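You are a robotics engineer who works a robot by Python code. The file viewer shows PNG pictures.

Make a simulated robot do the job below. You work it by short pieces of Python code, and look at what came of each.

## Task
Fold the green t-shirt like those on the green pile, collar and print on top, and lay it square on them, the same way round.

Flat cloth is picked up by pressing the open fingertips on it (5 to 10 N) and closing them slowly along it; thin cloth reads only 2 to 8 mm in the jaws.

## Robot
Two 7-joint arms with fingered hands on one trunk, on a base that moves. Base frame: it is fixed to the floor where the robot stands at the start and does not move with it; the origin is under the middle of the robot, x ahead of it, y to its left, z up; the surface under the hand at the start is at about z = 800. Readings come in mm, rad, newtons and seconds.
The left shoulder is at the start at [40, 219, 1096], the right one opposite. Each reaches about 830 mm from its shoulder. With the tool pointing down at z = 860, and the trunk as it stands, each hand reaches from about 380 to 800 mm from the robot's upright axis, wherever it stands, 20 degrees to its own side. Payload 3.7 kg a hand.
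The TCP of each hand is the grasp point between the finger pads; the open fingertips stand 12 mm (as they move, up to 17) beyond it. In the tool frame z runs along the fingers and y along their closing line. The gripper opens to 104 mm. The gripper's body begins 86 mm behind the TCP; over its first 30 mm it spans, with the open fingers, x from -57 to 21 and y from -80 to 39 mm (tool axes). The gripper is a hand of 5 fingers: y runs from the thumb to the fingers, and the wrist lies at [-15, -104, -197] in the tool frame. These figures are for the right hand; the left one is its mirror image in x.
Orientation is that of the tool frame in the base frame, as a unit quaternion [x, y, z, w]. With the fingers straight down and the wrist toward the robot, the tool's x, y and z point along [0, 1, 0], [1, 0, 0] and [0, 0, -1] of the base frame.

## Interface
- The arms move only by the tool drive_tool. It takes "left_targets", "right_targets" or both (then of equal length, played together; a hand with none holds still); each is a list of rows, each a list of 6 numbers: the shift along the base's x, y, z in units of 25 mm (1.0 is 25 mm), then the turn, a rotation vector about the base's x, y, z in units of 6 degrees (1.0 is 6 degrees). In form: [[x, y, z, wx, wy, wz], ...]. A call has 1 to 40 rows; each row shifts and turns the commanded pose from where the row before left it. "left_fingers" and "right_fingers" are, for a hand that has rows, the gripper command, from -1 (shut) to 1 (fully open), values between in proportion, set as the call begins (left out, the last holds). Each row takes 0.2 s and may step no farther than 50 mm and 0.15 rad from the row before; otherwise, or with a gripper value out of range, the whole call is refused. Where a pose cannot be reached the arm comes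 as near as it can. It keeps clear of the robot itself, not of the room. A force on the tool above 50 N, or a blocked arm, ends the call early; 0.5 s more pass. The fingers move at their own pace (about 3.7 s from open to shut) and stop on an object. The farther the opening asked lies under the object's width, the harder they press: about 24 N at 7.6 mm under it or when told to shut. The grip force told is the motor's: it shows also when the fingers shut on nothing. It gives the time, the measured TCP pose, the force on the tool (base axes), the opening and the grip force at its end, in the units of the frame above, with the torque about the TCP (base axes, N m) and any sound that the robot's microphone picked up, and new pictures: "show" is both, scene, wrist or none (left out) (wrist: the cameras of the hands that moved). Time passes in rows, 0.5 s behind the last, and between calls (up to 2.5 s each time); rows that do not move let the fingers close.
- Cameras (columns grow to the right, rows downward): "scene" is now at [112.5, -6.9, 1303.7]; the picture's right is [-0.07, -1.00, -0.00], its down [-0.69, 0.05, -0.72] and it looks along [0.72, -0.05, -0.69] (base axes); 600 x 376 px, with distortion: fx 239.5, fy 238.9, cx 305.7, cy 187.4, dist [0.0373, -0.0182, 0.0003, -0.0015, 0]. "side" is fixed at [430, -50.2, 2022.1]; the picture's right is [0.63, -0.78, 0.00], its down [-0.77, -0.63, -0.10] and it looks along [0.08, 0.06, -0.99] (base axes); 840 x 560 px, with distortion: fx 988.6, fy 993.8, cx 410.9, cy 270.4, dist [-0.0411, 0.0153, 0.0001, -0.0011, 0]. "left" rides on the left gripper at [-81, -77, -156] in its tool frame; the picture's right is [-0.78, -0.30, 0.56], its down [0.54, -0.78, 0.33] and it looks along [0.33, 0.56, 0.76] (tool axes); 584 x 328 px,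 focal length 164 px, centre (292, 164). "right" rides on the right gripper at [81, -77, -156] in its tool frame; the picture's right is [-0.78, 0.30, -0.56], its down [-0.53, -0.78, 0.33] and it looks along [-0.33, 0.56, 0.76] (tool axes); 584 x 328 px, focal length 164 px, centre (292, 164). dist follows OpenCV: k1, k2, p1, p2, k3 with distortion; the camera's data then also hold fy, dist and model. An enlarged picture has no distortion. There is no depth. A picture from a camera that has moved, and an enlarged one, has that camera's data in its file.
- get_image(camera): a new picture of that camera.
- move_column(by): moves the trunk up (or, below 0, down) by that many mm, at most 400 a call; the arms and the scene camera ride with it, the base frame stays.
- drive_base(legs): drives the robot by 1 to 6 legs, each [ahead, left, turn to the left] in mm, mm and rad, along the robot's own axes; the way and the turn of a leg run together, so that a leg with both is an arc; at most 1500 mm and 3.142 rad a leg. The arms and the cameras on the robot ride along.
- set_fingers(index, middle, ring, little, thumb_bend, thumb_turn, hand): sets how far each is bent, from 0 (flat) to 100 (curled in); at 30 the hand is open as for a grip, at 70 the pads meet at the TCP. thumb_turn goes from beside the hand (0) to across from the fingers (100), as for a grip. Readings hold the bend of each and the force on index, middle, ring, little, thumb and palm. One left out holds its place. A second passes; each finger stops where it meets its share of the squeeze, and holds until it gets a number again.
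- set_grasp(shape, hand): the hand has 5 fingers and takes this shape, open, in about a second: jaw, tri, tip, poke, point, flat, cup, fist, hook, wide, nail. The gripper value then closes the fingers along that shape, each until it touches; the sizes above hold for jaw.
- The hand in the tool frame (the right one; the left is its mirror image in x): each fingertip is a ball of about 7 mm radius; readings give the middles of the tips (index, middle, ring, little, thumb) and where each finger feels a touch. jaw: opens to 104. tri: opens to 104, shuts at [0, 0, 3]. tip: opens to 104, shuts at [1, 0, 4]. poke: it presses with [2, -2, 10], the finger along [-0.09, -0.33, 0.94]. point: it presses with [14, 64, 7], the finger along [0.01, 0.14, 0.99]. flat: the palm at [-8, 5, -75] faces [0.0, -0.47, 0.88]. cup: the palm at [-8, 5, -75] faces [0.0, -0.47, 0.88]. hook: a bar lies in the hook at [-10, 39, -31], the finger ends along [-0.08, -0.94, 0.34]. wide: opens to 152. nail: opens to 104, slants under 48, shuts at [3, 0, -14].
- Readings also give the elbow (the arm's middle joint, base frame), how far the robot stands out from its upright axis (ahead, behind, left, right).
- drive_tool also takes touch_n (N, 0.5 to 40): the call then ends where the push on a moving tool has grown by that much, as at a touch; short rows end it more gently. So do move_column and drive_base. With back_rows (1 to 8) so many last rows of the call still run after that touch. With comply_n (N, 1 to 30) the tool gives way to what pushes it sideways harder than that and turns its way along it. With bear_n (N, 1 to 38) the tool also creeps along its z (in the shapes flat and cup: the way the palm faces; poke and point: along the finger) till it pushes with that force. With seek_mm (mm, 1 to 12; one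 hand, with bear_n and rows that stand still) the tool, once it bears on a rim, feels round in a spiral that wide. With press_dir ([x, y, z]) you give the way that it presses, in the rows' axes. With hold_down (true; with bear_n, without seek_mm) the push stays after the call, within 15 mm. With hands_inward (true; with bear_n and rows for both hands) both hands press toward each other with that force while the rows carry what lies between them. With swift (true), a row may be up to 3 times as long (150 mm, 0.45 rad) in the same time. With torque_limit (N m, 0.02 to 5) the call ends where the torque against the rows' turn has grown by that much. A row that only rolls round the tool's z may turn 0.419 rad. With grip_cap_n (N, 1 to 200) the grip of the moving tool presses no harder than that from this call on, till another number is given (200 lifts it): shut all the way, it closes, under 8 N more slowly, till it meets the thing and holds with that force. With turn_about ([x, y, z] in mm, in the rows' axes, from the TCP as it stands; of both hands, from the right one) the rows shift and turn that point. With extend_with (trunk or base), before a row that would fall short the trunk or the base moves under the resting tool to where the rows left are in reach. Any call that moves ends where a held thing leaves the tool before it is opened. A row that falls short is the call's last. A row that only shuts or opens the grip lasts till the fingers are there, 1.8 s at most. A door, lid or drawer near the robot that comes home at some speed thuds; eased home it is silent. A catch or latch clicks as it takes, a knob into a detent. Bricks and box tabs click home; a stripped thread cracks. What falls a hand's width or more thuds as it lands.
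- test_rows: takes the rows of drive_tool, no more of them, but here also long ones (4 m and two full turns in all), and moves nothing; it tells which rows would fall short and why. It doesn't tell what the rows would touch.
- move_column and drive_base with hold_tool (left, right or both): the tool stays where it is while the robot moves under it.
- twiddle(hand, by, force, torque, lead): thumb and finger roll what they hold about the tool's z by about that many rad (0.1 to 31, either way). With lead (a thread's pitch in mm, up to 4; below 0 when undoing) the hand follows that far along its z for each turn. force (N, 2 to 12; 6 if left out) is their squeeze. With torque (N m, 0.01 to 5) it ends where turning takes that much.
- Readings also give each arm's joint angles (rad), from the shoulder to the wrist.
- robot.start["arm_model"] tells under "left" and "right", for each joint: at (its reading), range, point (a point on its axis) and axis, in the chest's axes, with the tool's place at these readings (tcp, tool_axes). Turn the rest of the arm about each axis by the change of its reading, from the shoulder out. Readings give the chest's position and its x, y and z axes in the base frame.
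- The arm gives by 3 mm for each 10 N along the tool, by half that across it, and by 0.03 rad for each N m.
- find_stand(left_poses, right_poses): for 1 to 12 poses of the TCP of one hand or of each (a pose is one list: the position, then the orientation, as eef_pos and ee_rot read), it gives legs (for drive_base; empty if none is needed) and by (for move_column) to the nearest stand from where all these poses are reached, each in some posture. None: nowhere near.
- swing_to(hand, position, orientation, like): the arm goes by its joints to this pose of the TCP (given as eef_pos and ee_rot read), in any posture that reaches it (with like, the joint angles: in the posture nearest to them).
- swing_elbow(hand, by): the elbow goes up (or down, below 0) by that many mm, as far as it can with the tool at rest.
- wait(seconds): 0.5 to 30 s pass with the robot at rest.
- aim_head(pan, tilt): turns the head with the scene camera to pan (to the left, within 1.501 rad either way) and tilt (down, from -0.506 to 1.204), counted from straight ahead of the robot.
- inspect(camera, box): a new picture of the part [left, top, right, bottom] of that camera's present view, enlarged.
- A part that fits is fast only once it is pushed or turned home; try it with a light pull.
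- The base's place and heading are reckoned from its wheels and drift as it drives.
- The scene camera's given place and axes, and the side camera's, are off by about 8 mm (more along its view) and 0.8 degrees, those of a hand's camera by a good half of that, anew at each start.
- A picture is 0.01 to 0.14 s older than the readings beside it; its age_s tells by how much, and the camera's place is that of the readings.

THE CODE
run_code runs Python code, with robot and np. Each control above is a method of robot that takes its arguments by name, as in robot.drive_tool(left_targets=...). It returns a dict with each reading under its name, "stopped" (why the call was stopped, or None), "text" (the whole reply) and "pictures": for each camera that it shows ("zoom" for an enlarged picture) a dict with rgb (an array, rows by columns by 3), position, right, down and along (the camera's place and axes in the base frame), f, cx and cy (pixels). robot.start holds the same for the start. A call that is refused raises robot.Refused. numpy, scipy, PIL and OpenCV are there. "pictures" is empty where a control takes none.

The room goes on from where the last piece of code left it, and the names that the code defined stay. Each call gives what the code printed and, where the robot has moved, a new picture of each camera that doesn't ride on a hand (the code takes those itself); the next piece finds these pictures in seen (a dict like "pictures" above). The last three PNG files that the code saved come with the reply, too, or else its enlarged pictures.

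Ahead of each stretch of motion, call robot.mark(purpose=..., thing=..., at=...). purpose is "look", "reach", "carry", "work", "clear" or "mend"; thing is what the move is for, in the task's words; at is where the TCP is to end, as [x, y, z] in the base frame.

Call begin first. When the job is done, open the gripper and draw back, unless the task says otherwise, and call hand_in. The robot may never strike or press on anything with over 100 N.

Request:
begin()

```text
The code runs in /workdir/runs/start0.
clock: 0.0
left_eef_pos: [577.1, 154.2, 1122.1]
left_ee_rot: [0.705, 0.709, 0.001, -0.002]
left_force: [0.0, 0.0, 0.0]
left_moment: [0.0, 0.0, 0.0]
left_finger_gap: 103.7
left_grasp_force: 0.1
left_shape: jaw
left_bend: [30.0, 30.0, 30.0, 30.0, 30.0, 97.0]
left_finger forces: [0.1, 0.0, 0.1, 0.0, 0.1, 0.0]
left_fingertips: [[-6.1, 57.7, 3.7], [11.5, 58.7, 4.4], [28.3, 59.6, 0.3], [43.4, 56.8, -18.5], [0.2, -59.8, 1.6]]
left_joint angles: [1.773, 0.518, -1.117, 1.422, 1.15, -1.723, 0.787]
left_elbow: [317.1, 361.0, 1161.0]
right_eef_pos: [454.3, -187.8, 1128.4]
right_ee_rot: [0.708, 0.706, 0.003, 0.001]
right_force: [0.0, 0.0, 0.0]
right_moment: [0.0, 0.0, 0.0]
right_finger_gap: 103.7
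right_grasp_force: 0.0
right_shape: jaw
right_bend: [30.0, 30.0, 30.0, 30.0, 30.0, 97.0]
right_finger forces: [0.1, 0.1, 0.0, 0.0, 0.1, 0.1]
right_fingertips: [[5.8, 58.2, 2.9], [-10.5, 58.9, 4.4], [-27.7, 59.3, 0.2], [-43.6, 56.6, -18.5], [-1.1, -59.7, 1.9]]
right_joint angles: [2.037, 0.85, -1.342, 1.918, -1.658, 1.695, -2.087]
right_elbow: [238.1, -445.0, 1200.0]
trunk travel left (down, up): [-333.0, 138.0]
robot x, y, heading: [-1.3, -0.7, -0.002]
stands out: [660.0, 380.0, 440.0, 520.0]
chest position: [2.4, -0.5, 1095.1]
chest axes: [[1.0, 0.0, -0.0022], [0.0, 1.0, 0.0004], [0.0022, -0.0004, 1.0]]
head pan, tilt: [-0.072, 0.763]
at 0 s; pictures: scene, side
```

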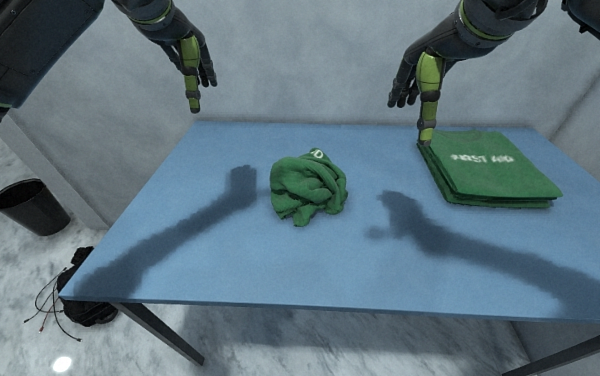

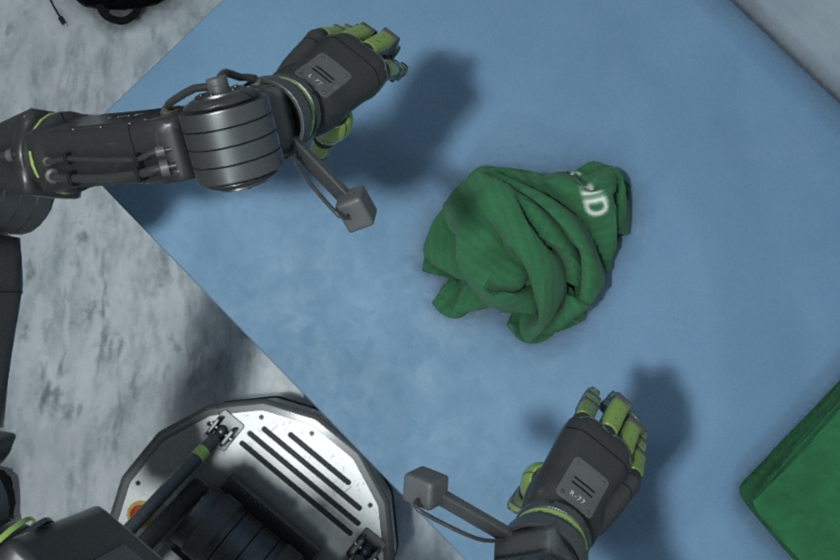

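```python
import numpy as np, cv2
from PIL import Image
print(robot.start.keys())
print(robot.start['pictures'].keys())
for k,v in robot.start['pictures'].items():
    print(k,{a:(b if a!='rgb' else b.shape) for a,b in v.items()})
r=robot.inspect(camera='scene',box=[400,110,580,230]); Image.fromarray(r['pictures']['zoom']['rgb']).save('a.png'); print({a:(b if a!='rgb' else b.shape) for a,b in r['pictures']['zoom'].items()})
r=robot.inspect(camera='scene',box=[250,135,370,235]); Image.fromarray(r['pictures']['zoom']['rgb']).save('b.png')
r=robot.inspect(camera='side',box=[400,130,660,360]); Image.fromarray(r['pictures']['zoom']['rgb']).save('c.png')
print(robot.start['arm_model'])
```

```text
dict_keys(['stopped', 'text', 'clock', 'left_eef_pos', 'left_ee_rot', 'left_force', 'left_moment', 'left_finger_gap', 'left_grasp_force', 'left_shape', 'left_bend', 'left_finger forces', 'left_fingertips', 'left_joint angles', 'left_elbow', 'right_eef_pos', 'right_ee_rot', 'right_force', 'right_moment', 'right_finger_gap', 'right_grasp_force', 'right_shape', 'right_bend', 'right_finger forces', 'right_fingertips', 'right_joint angles', 'right_elbow', 'trunk travel left (down, up)', 'robot x, y, heading', 'stands out', 'chest position', 'chest axes', 'head pan, tilt', 'pictures', 'arm_model'])
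dict_keys(['scene', 'right', 'left', 'side'])
scene {'position': array([ 112.5,   -6.9, 1303.7]), 'right': array([-7.170e-02, -9.974e-01, -2.000e-04]), 'down': array([-0.6901,  0.0498, -0.722 ]), 'along': array([ 0.7202, -0.0516, -0.6919]), 'f': 239.5, 'cx': 305.7, 'cy': 187.4, 'fy': 238.9, 'dist': array([ 0.0373, -0.0182,  0.0003, -0.0015,  0.    ]), 'model': 'radial', 'age_s': 0.031, 'rgb': (376, 600, 3)}
right {'position': array([ 376.7, -107. , 1284.4]), 'right': array([ 0.291 , -0.7795,  0.5547]), 'down': array([-0.777 , -0.5308, -0.3384]), 'along': array([ 0.5582, -0.3326, -0.7601]), 'f': 163.7, 'cx': 292.0, 'cy': 164.0, 'age_s': 0.037, 'rgb': (328, 584, 3)}
left {'position': array([ 500.8,   71.4, 1277.6]), 'right': array([-0.2921, -0.7763, -0.5587]), 'down': array([-0.7816,  0.5304, -0.3283]), 'along': array([ 0.5512,  0.3408, -0.7617]), 'f': 163.7, 'cx': 292.0, 'cy': 164.0, 'age_s': 0.054, 'rgb': (328, 584, 3)}
side {'position': array([ 430. ,  -50.2, 2022.1]), 'right': array([ 0.6295, -0.777 ,  0.    ]), 'down': array([-0.7729, -0.6262, -0.1021]), 'along': array([ 0.0793,  0.0643, -0.9948]), 'f': 988.6, 'cx': 410.9, 'cy': 270.4, 'fy': 993.8, 'dist': array([-0.0411,  0.0153,  0.0001, -0.0011,  0.    ]), 'model': 'radial', 'age_s': 0.044, 'rgb': (560, 840, 3)}
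{'position': array([ 112.5,   -6.9, 1303.7]), 'right': array([-7.170e-02, -9.974e-01, -2.000e-04]), 'down': array([-0.6901,  0.0498, -0.722 ]), 'along': array([ 0.7202, -0.0516, -0.6919]), 'f': 754.5, 'cx': -275.0, 'cy': 242.7, 'age_s': 0.031, 'rgb': (377, 600, 3)}
{'left': {'at': [1.77291, 0.51836, -1.11666, 1.42227, 1.15104, -1.72351, 0.78679], 'range': [[-1.15192, 2.96706], [-0.40143, 2.56563], [-2.56563, 2.56563], [0.03491, 2.51327], [-2.86234, 2.86234], [-2.00713, 2.00713], [-3.00197, 3.00197]], 'point': [[37.6, 151.0, 0.6], [37.6, 219.6, 0.6], [118.6, 266.7, 17.3], [314.4, 361.1, 66.8], [374.1, 307.8, 119.4], [467.5, 168.8, 227.0], [500.7, 169.1, 183.2]], 'axis': [[0.0, -1.0, 0.0004], [-0.2028, 0.0004, 0.9792], [-0.8505, -0.4956, -0.176], [0.3951, -0.3814, -0.8357], [-0.4691, 0.6984, -0.5405], [-0.5602, -0.7085, -0.4293], [-0.6035, -0.006, 0.7974]], 'slides': [False, False, False, False, False, False, False], 'tcp': [572.5, 155.0, 29.9], 'tool_axes': [[-0.0062, 1.0, 0.0028], [1.0, 0.0062, 0.0021], [0.0021, 0.0028, -1.0]]}, 'right': {'at': [2.0368, 0.85015, -1.34146, 1.91777, -1.65719, 1.69454, -2.08776], 'range': [[-1.15192, 2.96706], [-0.40143, 2.56563], [-2.56563, 2.56563], [0.03491, 2.51327], [-2.86234, 2.86234], [-2.00713, 2.00713], [-3.00197, 3.00197]], 'point': [[37.6, -150.2, 0.7], [37.6, -218.7, 0.8], [93.7, -290.2, 29.1], [235.5, -444.2, 106.0], [280.0, -373.3, 152.6], [343.2, -202.1, 232.2], [376.7, -202.1, 188.6]], 'axis': [[0.0, -1.0, 0.0004], [0.4512, -0.0003, -0.8924], [0.5889, -0.7512, 0.2981], [-0.5918, -0.1497, 0.792], [0.3173, 0.86, 0.3997], [-0.6871, 0.4989, -0.5282], [0.6095, 0.0001, -0.7928]], 'slides': [False, False, False, False, False, False, False], 'tcp': [449.6, -186.9, 36.0], 'tool_axes': [[0.0042, 1.0, 0.0034], [0.9999, -0.0043, 0.0096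], [0.0096, 0.0033, -0.9999]]}}
at 0 s; pictures: a.png, b.png, c.png
```

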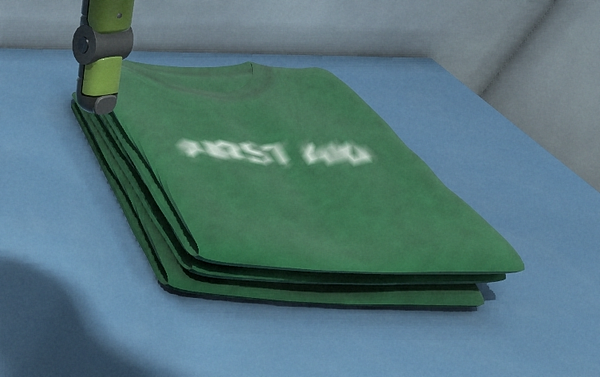

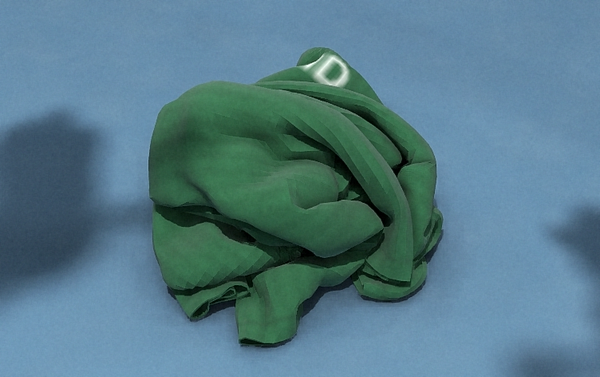

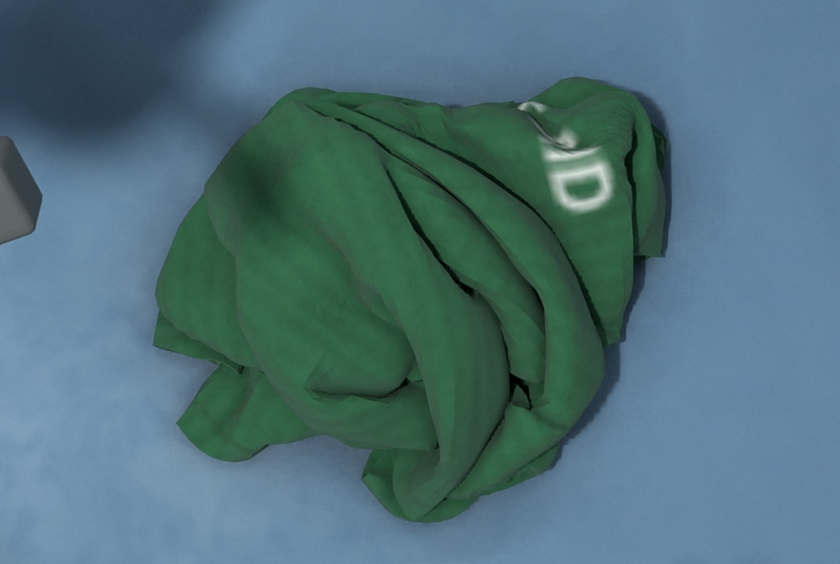

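```python
def ray(p,u,v):
    fx=p['f']; fy=p.get('fy',fx)
    if p.get('dist') is not None:
        K=np.array([[fx,0,p['cx']],[0,fy,p['cy']],[0,0,1]],float)
        x,y=cv2.undistortPoints(np.array([[[u,v]]],float),K,np.array(p['dist'],float))[0,0]
    else:
        x=(u-p['cx'])/fx; y=(v-p['cy'])/fy
    d=np.array(p['along'])+x*np.array(p['right'])+y*np.array(p['down'])
    return np.array(p['position'],float),d/np.linalg.norm(d)
def onz(p,u,v,z=800):
    o,d=ray(p,u,v); return o+d*(z-o[2])/d[2]
def proj(p,X):
    X=np.atleast_2d(np.array(X,float))-np.array(p['position'])
    c=np.stack([X@p['right'],X@p['down'],X@p['along']],1)
    x=c[:,0]/c[:,2]; y=c[:,1]/c[:,2]
    if p.get('dist') is not None:
        k1,k2,p1,p2,k3=p['dist']; r2=x*x+y*y; g=1+k1*r2+k2*r2**2+k3*r2**3
        x,y=x*g+2*p1*x*y+p2*(r2+2*x*x), y*g+p1*(r2+2*y*y)+2*p2*x*y
    return np.stack([x*p['f']+p['cx'],y*p.get('fy',p['f'])+p['cy']],1)
def tri(*obs):
    A=np.zeros((3,3));b=np.zeros(3);rs=[]
    for p,u,v in obs:
        o,d=ray(p,u,v);M=np.eye(3)-np.outer(d,d);A+=M;b+=M@o;rs.append((M,o))
    X=np.linalg.solve(A,b)
    return X,[float(np.linalg.norm(M@(X-o))) for M,o in rs]
def ortho(p,z=800,xr=(250,1050),yr=(-650,650),s=0.7,grid=True):
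    # picture: up = +x, left = +y
    W=int((yr[1]-yr[0])*s);H=int((xr[1]-xr[0])*s)
    uu,vv=np.meshgrid(np.arange(W),np.arange(H))
    X=np.stack([xr[1]-vv.ravel()/s,yr[1]-uu.ravel()/s,np.full(W*H,z)],1)
    q=proj(p,X).astype(np.float32)
    im=cv2.remap(np.ascontiguousarray(p['rgb']),q[:,0].reshape(H,W),q[:,1].reshape(H,W),cv2.INTER_CUBIC)
    if grid:
        g=im.copy()
        for x in range(int(np.ceil(xr[0]/100))*100,xr[1],100):
            v=int((xr[1]-x)*s);cv2.line(g,(0,v),(W,v),(255,255,0),1);cv2.putText(im,str(x),(2,v-2),0,0.4,(255,255,255),1);cv2.putText(g,str(x),(2,v-2),0,0.4,(255,255,255),1)
        for y in range(int(np.ceil(yr[0]/100))*100,yr[1],100):
            u=int((yr[1]-y)*s);cv2.line(g,(u,0),(u,H),(255,255,0),1);cv2.putText(im,str(y),(u+2,12),0,0.4,(255,255,255),1);cv2.putText(g,str(y),(u+2,12),0,0.4,(255,255,255),1)
        im=cv2.addWeighted(im,0.75,g,0.25,0)
    return im
def save(im,n): Image.fromarray(im).save(n)
P0=robot.start['pictures']
sc=P0['scene'];sd=P0['side']
np.set_printoptions(precision=1,suppress=True)
for n,(u,v) in dict(nl=(59,297),fl=(195,121),fr=(533,127),nr=(600,320)).items(): print(n,onz(sc,u,v))
print('side table corner',onz(sd,107,108), onz(sd,320,410),onz(sd,735,0),onz(sd,840,100))
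save(ortho(sc,xr=(200,1100),yr=(-800,650),s=0.65),'a.png');save(ortho(sd,xr=(200,1100),yr=(-800,650),s=0.65),'b.png')
save(np.vstack([P0['left']['rgb'],P0['right']['rgb']]),'c.png')
```

```text
nl [351.9 476.4 800. ]
fl [1075.6  392.   800. ]
fr [ 923.8 -987.4  800. ]
nr [ 228.6 -582.7  800. ]
side table corner [444.9 458.1 800. ] [324.3   7.6 800. ] [1061.3  -76.6  800. ] [1041.7 -260.2  800. ]
at 0 s; pictures: a.png, b.png, c.png
```

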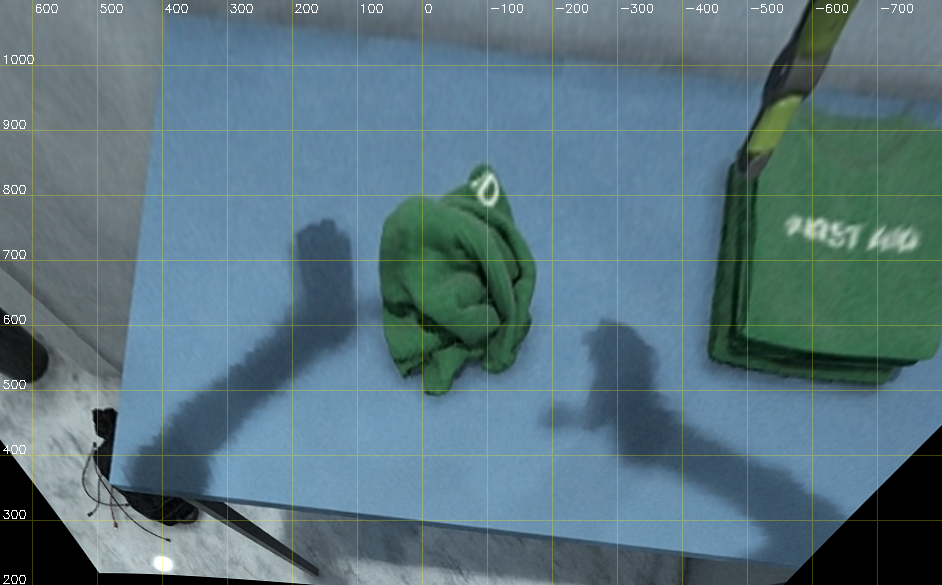

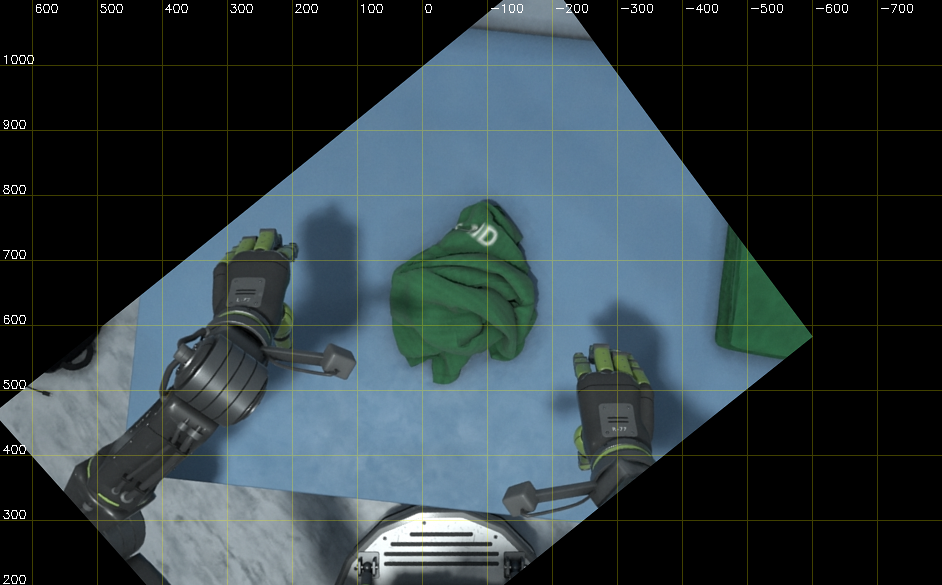

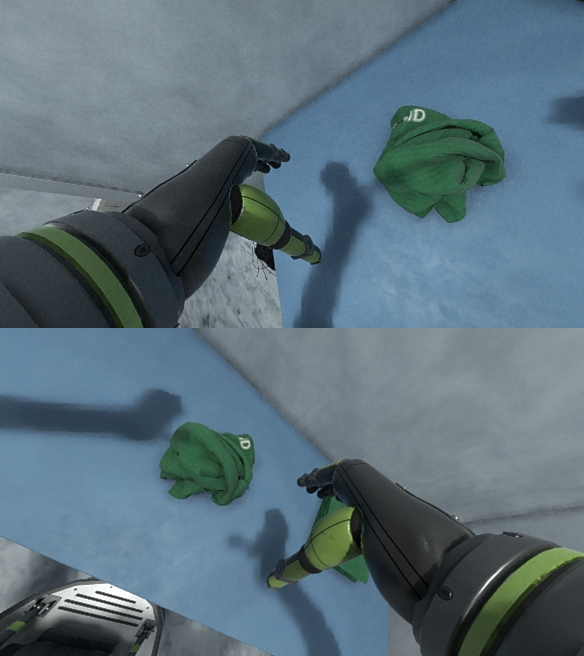

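```python
def zoom(cam,box,name=None,gain=1.0):
    r=robot.inspect(camera=cam,box=[int(b) for b in box]); p=r['pictures']['zoom']
    if name:
        im=p['rgb'].astype(float)
        if gain!=1: im=255*np.clip(im*gain/255,0,1)**0.9
        save(im.astype(np.uint8),name)
    return p
z0=zoom('scene',[400,110,580,230])
for z in (840,850,860):
    c=[onz(z0,u,v,z) for u,v in [(200,257),(524,268),(328,70),(150,65),(250,63)]]
    print(z,c,np.linalg.norm(c[0]-c[1]),np.linalg.norm(c[1]-c[2]))
print([onz(z0,u,v,803) for u,v in [(168,294),(480,308),(72,103)]])
za=zoom('scene',[262,185,332,230],'a.png',1.5)
zb=zoom('side',[410,250,560,350],'b.png',1.5)
zc=zoom('side',[530,150,680,280],'c.png',1.5)
```

```text
840 [array([ 547.5, -452.8,  840. ]), array([ 514.6, -723. ,  840. ]), array([ 835., -764.,  840.]), array([ 860.8, -562.3,  840. ]), array([ 856.7, -682.3,  840. ])] 272.17677988195726 323.07481991399845
850 [array([ 538.1, -443.2,  850. ]), array([ 505.9, -707.5,  850. ]), array([ 819.5, -747.7,  850. ]), array([ 844.7, -550.3,  850. ]), array([ 840.6, -667.7,  850. ])] 266.307105957395 316.10749578387123
860 [array([ 528.7, -433.5,  860. ]), array([ 497.2, -692.1,  860. ]), array([ 803.9, -731.3,  860. ]), array([ 828.5, -538.3,  860. ]), array([ 824.6, -653.1,  860. ])] 260.43743203283265 309.14017165374395
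[array([ 538.9, -435.1,  803. ]), array([ 503.1, -700.5,  803. ]), array([ 843.4, -472.8,  803. ])]
at 0 s; pictures: a.png, b.png, c.png
```

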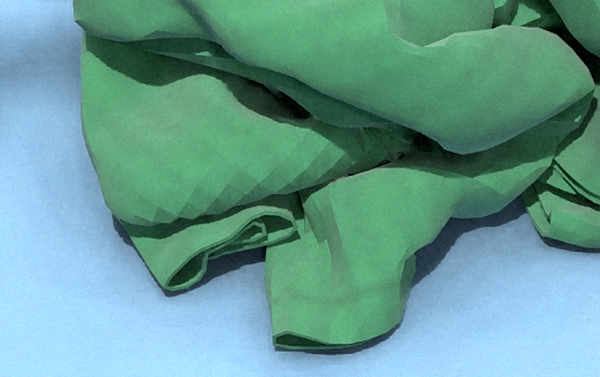

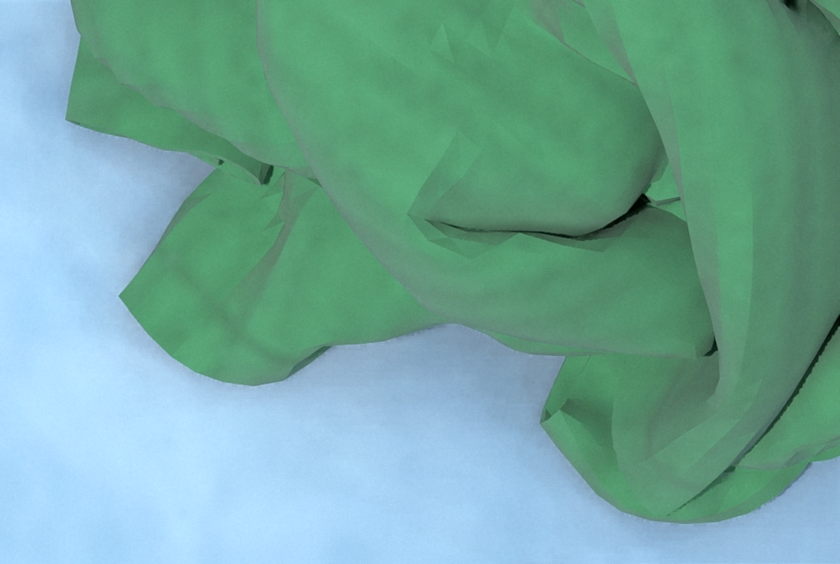

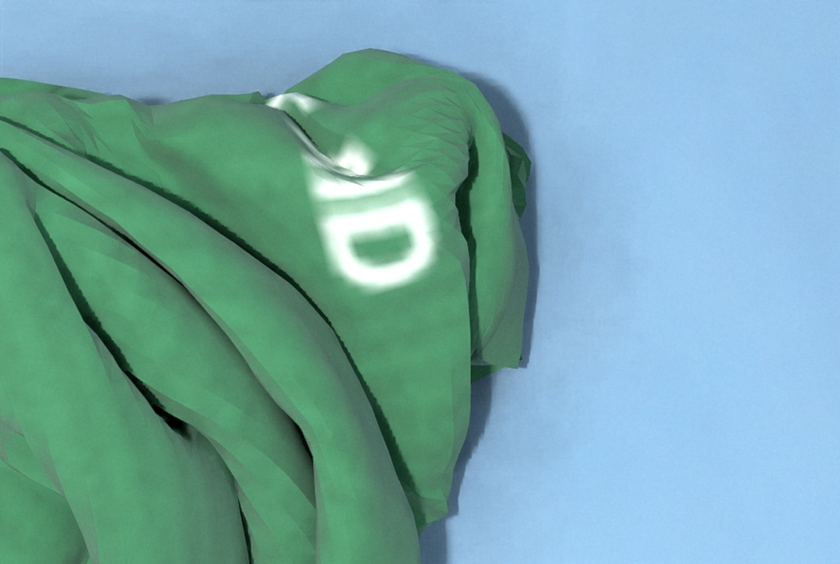

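```python
zd=zoom('scene',[410,150,510,212],'a.png',1.5)
ze=zoom('left',[360,95,530,235],'b.png',1.5)
zf=zoom('right',[140,85,280,185],'c.png',1.5)
```

```text
at 0 s; pictures: a.png, b.png, c.png
```

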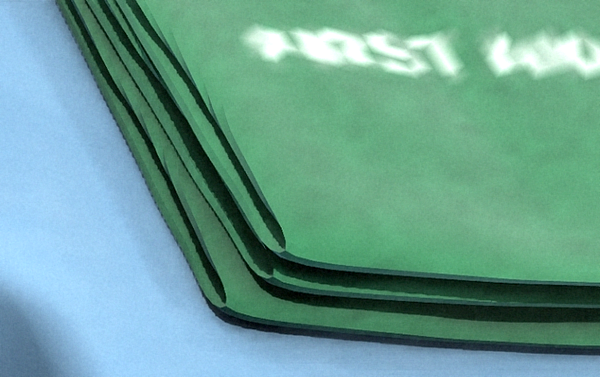

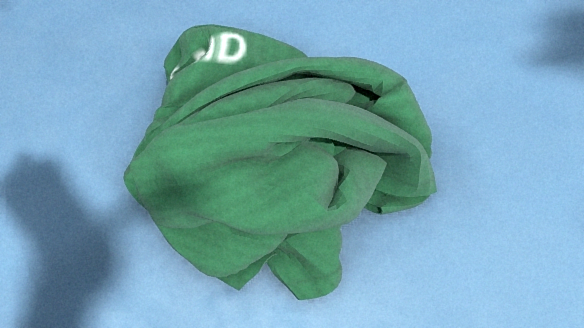

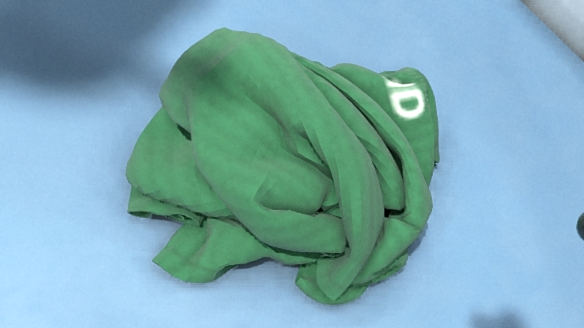

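```python
from scipy.spatial.transform import Rotation as Ro, Slerp
from scipy.interpolate import PchipInterpolator, CubicSpline
R0=Ro.from_matrix(np.array([[0,1,0],[1,0,0],[0,0,-1]],float).T)
def ori(yaw=0,pitch=0,roll=0):
    # pitch>0: fingers point ahead ; roll about the (yawed) forward axis
    return Ro.from_euler('z',yaw,degrees=True)*Ro.from_euler('x',roll,degrees=True)*Ro.from_euler('y',-pitch,degrees=True)*R0
S={'r':robot.start}
def pose(h): r=S['r']; return np.array(r[h+'_eef_pos'],float),Ro.from_quat(r[h+'_ee_rot'])
def brief(r):
    S['r']=r
    print('t',r['clock'],'stopped:',r['stopped'])
    for h in ('left','right'):
        print(' ',h,r[h+'_eef_pos'],'F',r[h+'_force'],'gap',r[h+'_finger_gap'],'grip',r[h+'_grasp_force'],'ff',r[h+'_finger forces'])
    ex=[l for l in r['text'].split('\n') if not l.startswith(('left_','right_','clock','chest','stands','head pan','trunk travel','robot x'))]
    print('  ',' | '.join(ex)[:600])
    return r
def plan(wl=None,wr=None,v=40,w=0.13,ease=2):
    W={}
    for h,ws in (('left',wl),('right',wr)):
        if ws is None: continue
        p,q=pose(h);ps=[p];qs=[q]
        for a in ws:
            ps.append(np.array(a[0],float) if a[0] is not None else ps[-1]);qs.append(a[1] if a[1] is not None else qs[-1])
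        W[h]=(np.array(ps),Ro.concatenate(qs))
    n=len(list(W.values())[0][0])
    d=np.zeros(n-1)+1e-3
    for ps,qs in W.values():
        d=np.maximum(d,np.maximum(np.linalg.norm(np.diff(ps,axis=0),axis=1)/v,(qs[1:]*qs[:-1].inv()).magnitude()/w))
    t=np.r_[0,np.cumsum(d)];tt=np.linspace(0,t[-1],600)
    F={h:(PchipInterpolator(t,ps) if n>2 else (lambda x,ps=ps:ps[0]+np.outer(np.atleast_1d(x)/t[-1],ps[1]-ps[0])),Slerp(t,qs)) for h,(ps,qs) in W.items()}
    ds=np.zeros(599)+1e-9
    for f,g in F.values():
        q=g(np.clip(tt,0,t[-1]));ds=np.maximum(ds,np.maximum(np.linalg.norm(np.diff(f(tt),axis=0),axis=1)/v,(q[1:]*q[:-1].inv()).magnitude()/w))
    s=np.r_[0,np.cumsum(ds)]
    N=max(1,int(np.ceil(s[-1])))
    while True:
        k=np.arange(N);wt=np.minimum(1,np.minimum(k+1,N-k)/(ease+1.0)) if ease else np.ones(N)
        if wt.max()/wt.sum()*s[-1]<=1.0: break
        N+=1
    ts=np.clip(np.interp(np.r_[0,np.cumsum(wt)]/wt.sum()*s[-1],s,tt),0,t[-1])
    out={}
    for h,(f,g) in F.items():
        p=f(ts);q=g(ts)
        out[h+'_targets']=np.hstack([np.diff(p,axis=0)/25,np.degrees((q[1:]*q[:-1].inv()).as_rotvec())/6]).tolist()
    return out
def test(wl=None,wr=None,**k):
    rows=plan(wl,wr,**k);n=len(list(rows.values())[0])
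    if n>40:
        m=int(np.ceil(n/40));rows=plan(wl,wr,v=k.get('v',40)*m,w=k.get('w',.13)*m,ease=0)
    r=robot.test_rows(**rows);print(n,'rows:',r['text'][:900]);return r
def go(wl=None,wr=None,v=40,w=0.13,ease=2,still=0,**k):
    rows=plan(wl,wr,v,w,ease)
    for h in rows: rows[h]+=[[0]*6]*still
    n=len(list(rows.values())[0])
    for i in range(0,n,40):
        r=robot.drive_tool(**{h:x[i:i+40] for h,x in rows.items()},**k)
        S['r']=r
        if r['stopped']: break
    return brief(r)
def fg(mm): return float(np.clip(mm/52-1,-1,1))
print('centre corner',tri((za,274,340),(zb,120,295)), onz(zb,120,295,808),onz(za,274,340,808))
print('left corner',tri((za,168,290),(zb,67,120)), onz(zb,67,120,808),onz(za,168,290,808))
print('centre flap', [onz(zb,u,v,810) for u,v in [(250,385),(330,345),(215,170),(440,322),(300,190)]])
print('with right cam',tri((za,274,340),(zb,120,295),(zf,153,261),(ze,298,299)))
save(ortho(zoom('side',[400,200,600,360]),z=810,xr=(470,640),yr=(-170,80),s=3.5),'a.png')
```

```text
centre corner (array([514.6,  -9.3, 774. ]), [5.932402126331358, 5.932402126331358]) [512.1 -16.2 808. ] [489.1  -3.6 808. ]
left corner (array([537.7,  25.2, 774.6]), [6.079893952625379, 6.079893952625359]) [534.9  17.2 808. ] [510.9  28.9 808. ]
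centre flap [array([514.6, -50.8, 810. ]), array([532.5, -58.9, 810. ]), array([546.7, -15.2, 810. ]), array([551.6, -74.6, 810. ]), array([555. , -32.5, 810. ])]
with right cam (array([508.1,  -4.8, 790.2]), [4.512374815653977, 12.048554131612219, 9.45355082987458, 10.453382262451102])
at 0 s; pictures: a.png
```

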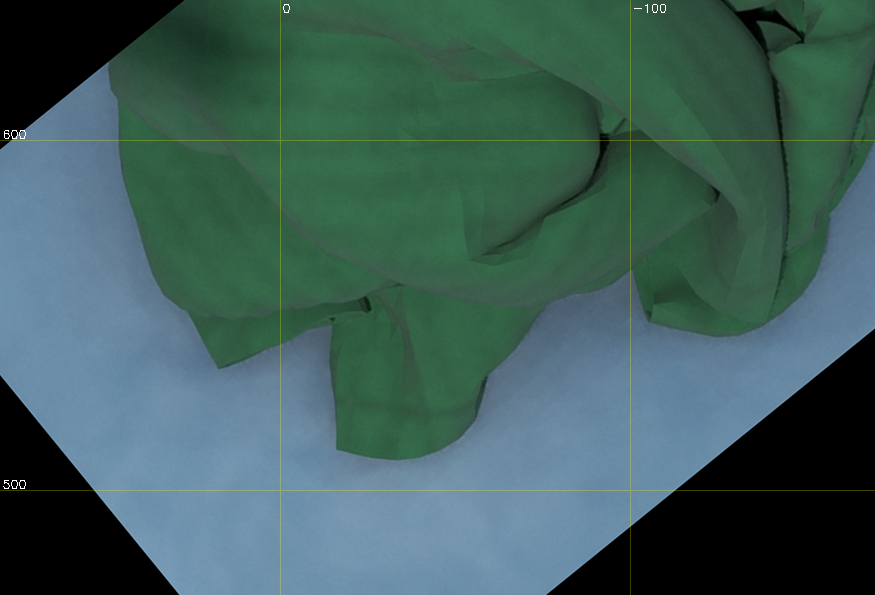

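```python
def tips(h,r=None):
    r=r or S['r'];return np.array(r[h+'_eef_pos'])+Ro.from_quat(r[h+'_ee_rot']).apply(np.array(r[h+'_fingertips'],float))
def overlay(p,pts,rad=7):
    im=p['rgb'].copy();im=(255*np.clip(im*1.4/255,0,1)**0.8).astype(np.uint8)
    for X in pts:
        q=proj(p,X)[0];rr=p['f']*rad/((X-p['position'])@p['along'])
        if abs(q).max()<5000 and rr>0: cv2.circle(im,(int(round(q[0])),int(round(q[1]))),int(round(rr)),(255,0,0),1)
    return im
T=np.vstack([tips('left'),tips('right')])
zl=zoom('scene',[150,50,250,120]);zr=zoom('scene',[370,80,470,150])
save(np.hstack([overlay(zl,T)[:376],overlay(zr,T)[:376]]),'a.png')
zl2=zoom('side',[290,10,440,170]);zr2=zoom('side',[500,380,660,530])
a,b=overlay(zl2,T),overlay(zr2,T);hh=min(a.shape[0],b.shape[0]);save(np.hstack([a[:hh],b[:hh]]),'b.png')
zl3=zoom('left',[220,120,360,280]);zr3=zoom('right',[240,110,380,270])
a,b=overlay(zl3,T),overlay(zr3,T);hh=min(a.shape[0],b.shape[0]);save(np.hstack([a[:hh],b[:hh]]),'c.png')
print(a.shape)
test(wl=[([515,-33,880],ori(-90)),([515,-33,812],None),([520,0,1200],ori(-80,40)),([520,0,1550],ori(-70,100))])
```

```text
(328, 584, 3)
35 rows: every row is in reach
left fingertips at the last pose, as now bent (base frame): [[511.0, 5.0, 1609.0], [527.0, 10.0, 1610.0], [542.0, 20.0, 1610.0], [550.0, 42.0, 1604.0], [523.0, -11.0, 1494.0]]
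at 0 s; pictures: scene, side, a.png, b.png, c.png
```

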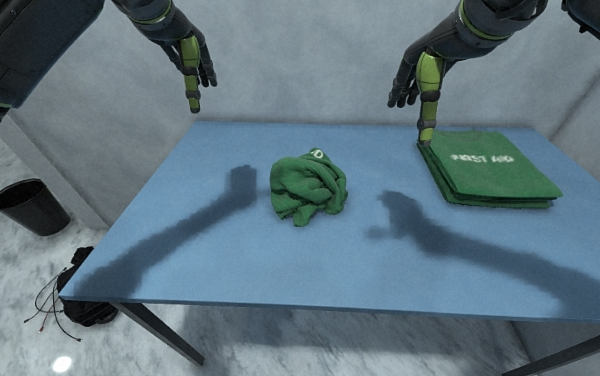

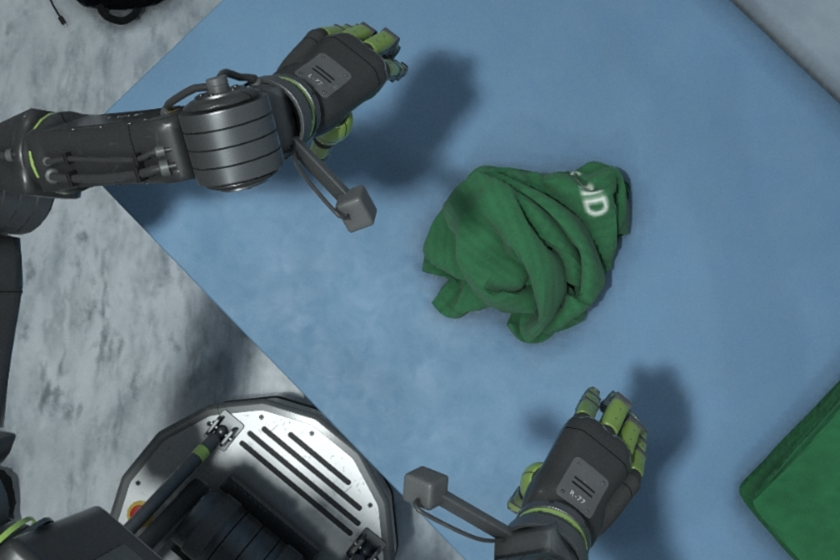

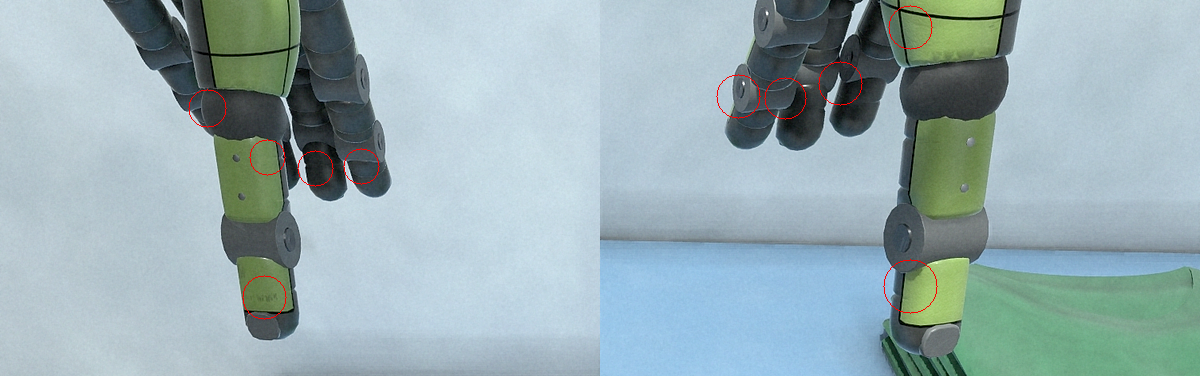

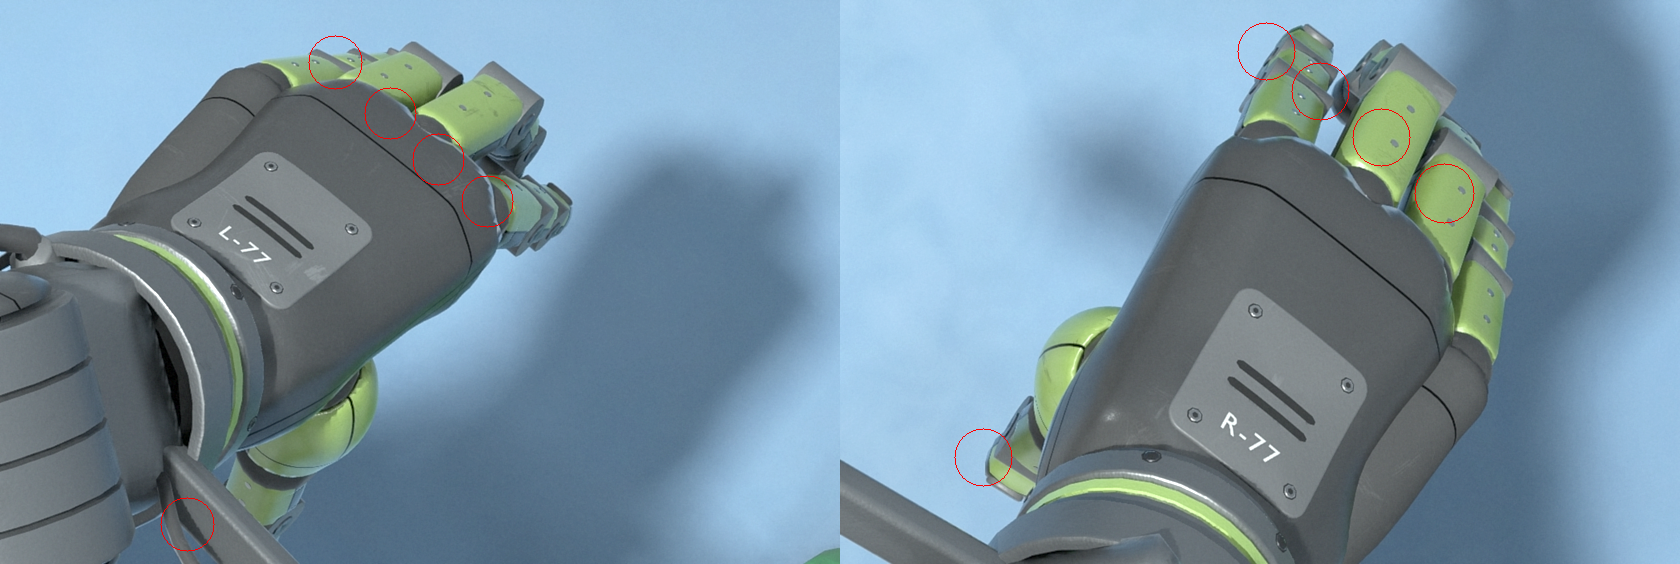

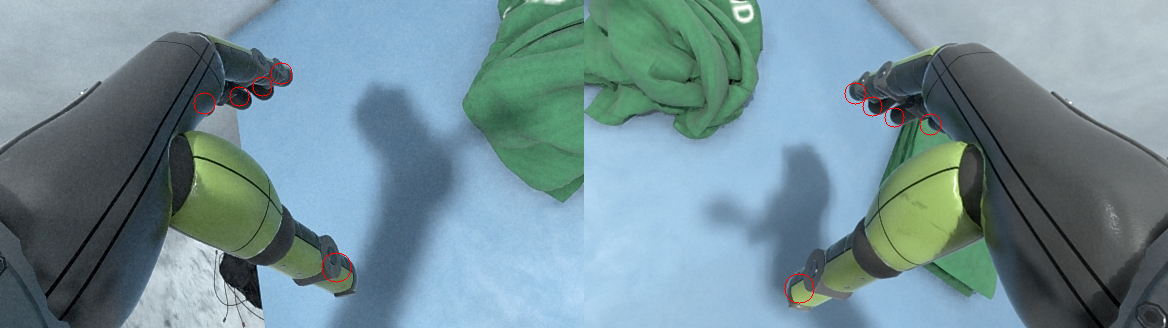

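```python
robot.mark(purpose='reach',thing='green t-shirt, loose corner',at=[513,-30,812])
r=go(wl=[([530,20,980],ori(-60)),([510,-28,885],ori(-90))],left_fingers=fg(62),show='both')
pl=r['pictures']['left']
T=tips('left');print(T)
zl1=zoom('left',[200,110,400,260]);save(overlay(zl1,T),'a.png')
zs1=zoom('scene',[250,150,370,235]);save(overlay(zs1,T),'b.png')
zd1=zoom('side',[370,230,570,370]);save(overlay(zd1,T),'c.png')
```

```text
t 4.0 stopped: None
  left [509.1, -26.9, 886.6] F [-0.4, 0.2, 0.1] gap 61.9 grip 0.0 ff [0.0, 0.0, 0.0, 0.1, 0.0, 0.0]
  right [454.7, -188.6, 1128.2] F [0.1, 0.2, 0.2] gap 103.7 grip 0.1 ff [0.1, 0.0, 0.0, 0.0, 0.1, 0.1]
   left joints allow a turn about the tool's z of: [1.047, -3.491]
[[503.5 -65.3 883.5]
 [520.1 -65.1 883. ]
 [536.7 -65.4 886.1]
 [551.7 -66.5 899.1]
 [509.   10.9 883.8]]
at 4 s; pictures: scene, side, a.png, b.png, c.png
```

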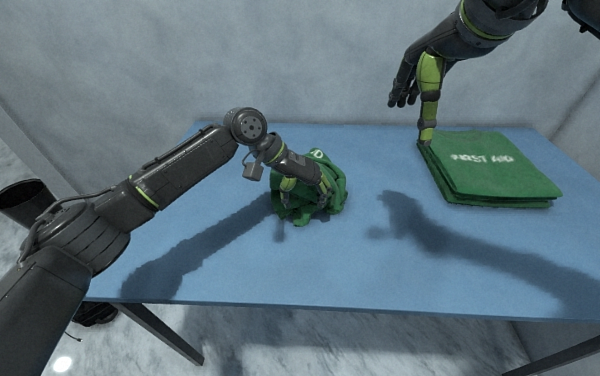

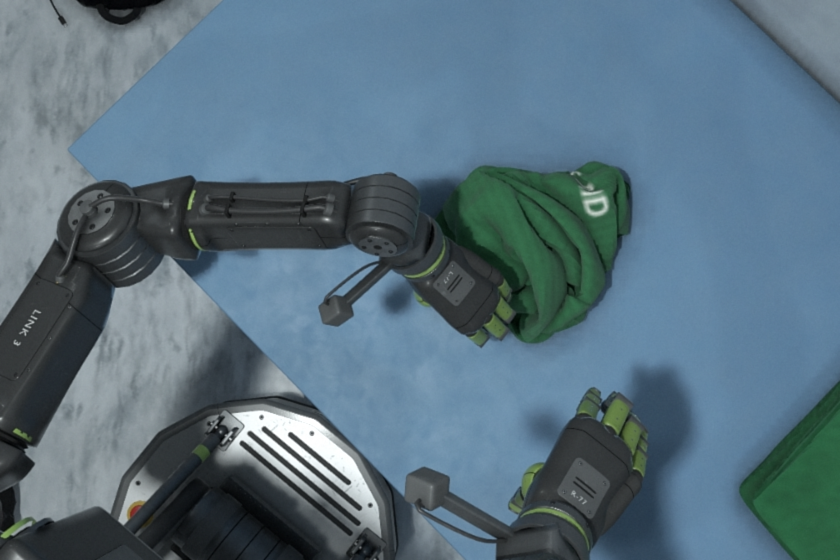

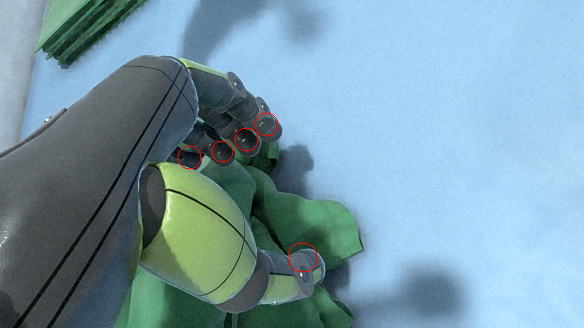

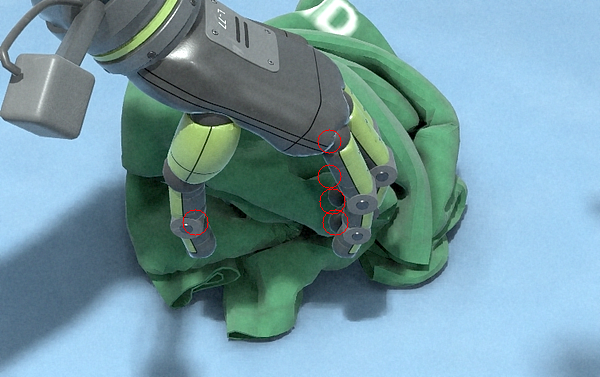

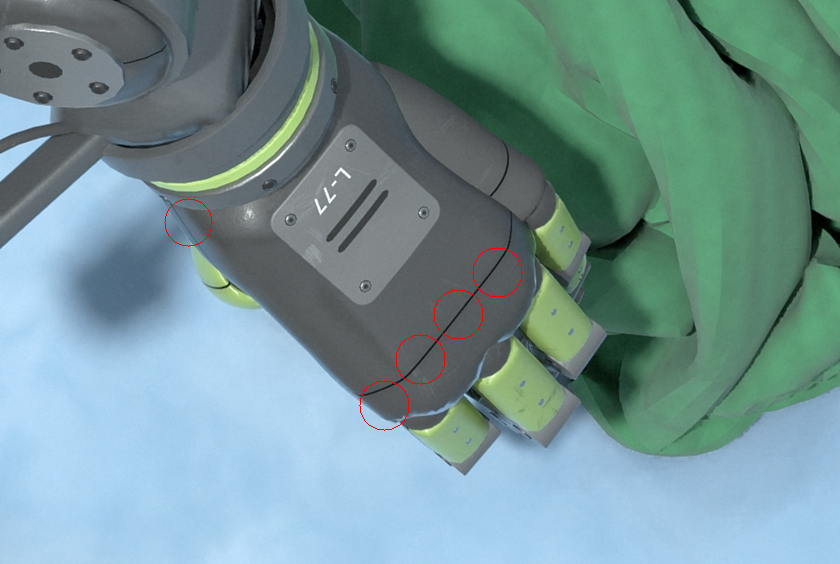

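```python
print(tri((ze,298,299),(zl1,362,250),(zf,153,261)), tri((ze,298,299),(zl1,362,250)))
for z in (800,805,810): print(z,[onz(zl1,u,v,z) for u,v in [(362,250),(355,218),(335,201),(283,192),(352,327)]])
pile_l=zoom('left',[200,70,290,150],'a.png',1.4)
pile_s=zoom('side',[720,370,840,560],'b.png',1.6)
save(overlay(robot.get_image(camera='left')['pictures']['left'],[]),'c.png')
```

```text
(array([505.2,   1.3, 808.4]), [6.575613904440817, 3.6315942794695166, 7.581196979601515]) (array([499.1,   7. , 827.6]), [1.6379548426526112, 1.6379548426525605])
800 [array([508.5,   3.3, 800. ]), array([503.8, -17.2, 800. ]), array([512.4, -34.4, 800. ]), array([549.9, -61.2, 800. ]), array([534.9,  41.6, 800. ])]
805 [array([506.8,   4.3, 805. ]), array([502.2, -15.8, 805. ]), array([510.6, -32.7, 805. ]), array([547.4, -58.9, 805. ]), array([532.7,  41.8, 805. ])]
810 [array([505.1,   5.3, 810. ]), array([500.7, -14.4, 810. ]), array([508.9, -31. , 810. ]), array([544.9, -56.6, 810. ]), array([530.5,  41.9, 810. ])]
at 4 s; pictures: a.png, b.png, c.png
```

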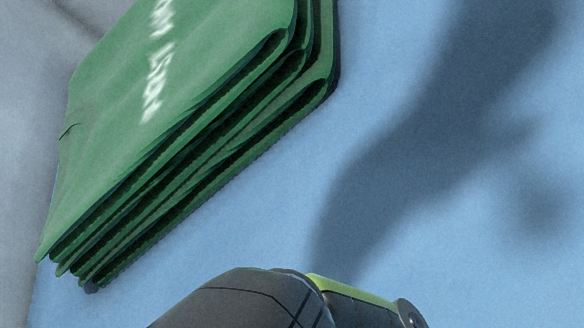

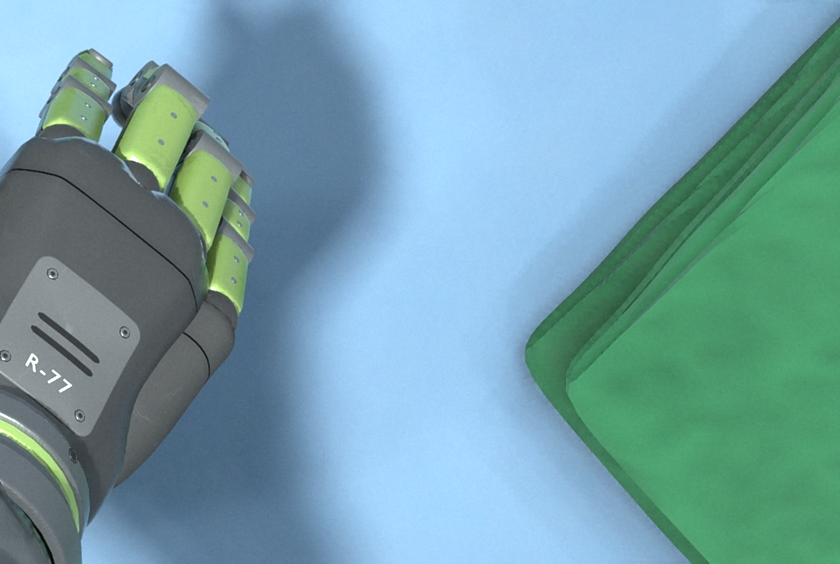

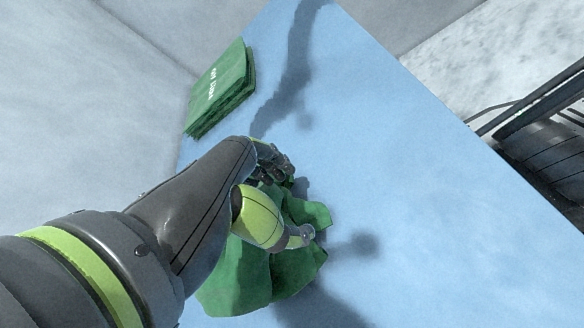

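```python
robot.mark(purpose='reach',thing='green t-shirt, loose corner',at=[514,-19,812])
r=go(wl=[([513,-19,855],ori(-90)),([514,-19,832],None)],v=25,ease=1)
r=go(wl=[([514,-19,795],None)],v=4,ease=0,touch_n=4)
T=tips('left');print(T)
zl1=zoom('left',[240,120,380,260]);save(overlay(zl1,T),'a.png')
zs1=zoom('scene',[250,165,370,240]);save(overlay(zs1,T),'b.png')
```

```text
t 5.3 stopped: None
  left [513.6, -19.2, 831.6] F [-0.3, 0.1, 0.2] gap 61.9 grip 0.1 ff [0.0, 0.0, 0.0, 0.0, 0.0, 0.0]
  right [454.7, -188.5, 1128.2] F [-0.1, 0.2, 0.3] gap 103.7 grip 0.1 ff [0.1, 0.0, 0.0, 0.0, 0.0, 0.1]
   left joints allow a turn about the tool's z of: [1.047, -3.491]
t 7.3 stopped: stopped in row 7 (left hand): the force on the tool changed by as much as was asked; the commanded pose now lies on the row's line, as far along as the tool got
  left [513.9, -19.7, 813.5] F [-0.3, 0.3, 1.1] gap 62.6 grip 0.0 ff [0.1, 0.2, 0.0, 0.0, 0.2, 0.0]
  right [454.9, -188.6, 1128.0] F [-0.1, 0.4, 0.0] gap 103.7 grip 0.0 ff [0.0, 0.0, 0.0, 0.0, 0.0, 0.0]
   left joints allow a turn about the tool's z of: [1.047, -3.491] | stopped in row 7 (left hand): the force on the tool changed by as much as was asked; the commanded pose now lies on the row's line, as far along as the tool got
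[[508.3 -58.1 810.5]
 [524.9 -57.9 810. ]
 [541.5 -58.2 813.1]
 [556.5 -59.3 826.1]
 [513.3  19.5 810. ]]
at 7 s; pictures: scene, side, a.png, b.png
```

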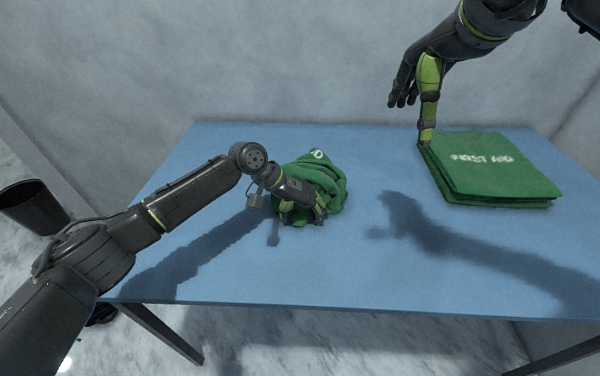

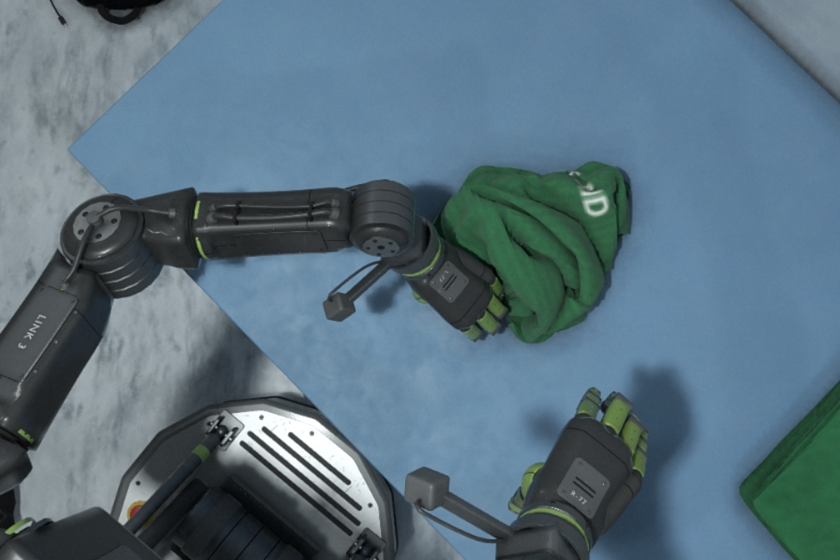

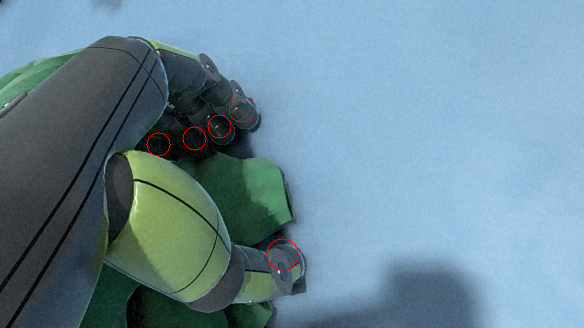

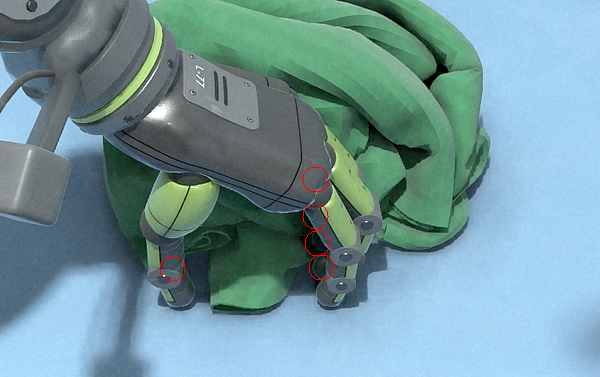

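```python
r=brief(robot.drive_tool(left_targets=[[0]*6]*12,left_fingers=-1,bear_n=5))
T=tips('left');print(T, r['left_bend'])
zl1=zoom('left',[240,120,380,260]);save(overlay(zl1,T),'a.png')
zs1=zoom('scene',[250,165,370,240]);save(overlay(zs1,T),'b.png')
```

```text
t 12.6 stopped: None
  left [514.6, -19.7, 814.4] F [-0.1, 0.2, 3.9] gap 0.0 grip 24.2 ff [0.0, 3.9, 0.1, 0.0, 0.0, 0.0]
  right [454.5, -188.6, 1128.3] F [0.0, 0.2, 0.2] gap 103.7 grip 0.1 ff [0.0, 0.0, 0.1, 0.0, 0.0, 0.0]
   left joints allow a turn about the tool's z of: [1.047, -3.316]
[[507.2 -21.5 809.8]
 [521.1 -20.9 809. ]
 [541.3 -19.8 813.3]
 [558.2 -21.5 826.9]
 [513.7 -10.4 810.2]] [70.0, 71.0, 72.0, 71.0, 70.0, 100.0]
at 13 s; pictures: scene, side, a.png, b.png
```

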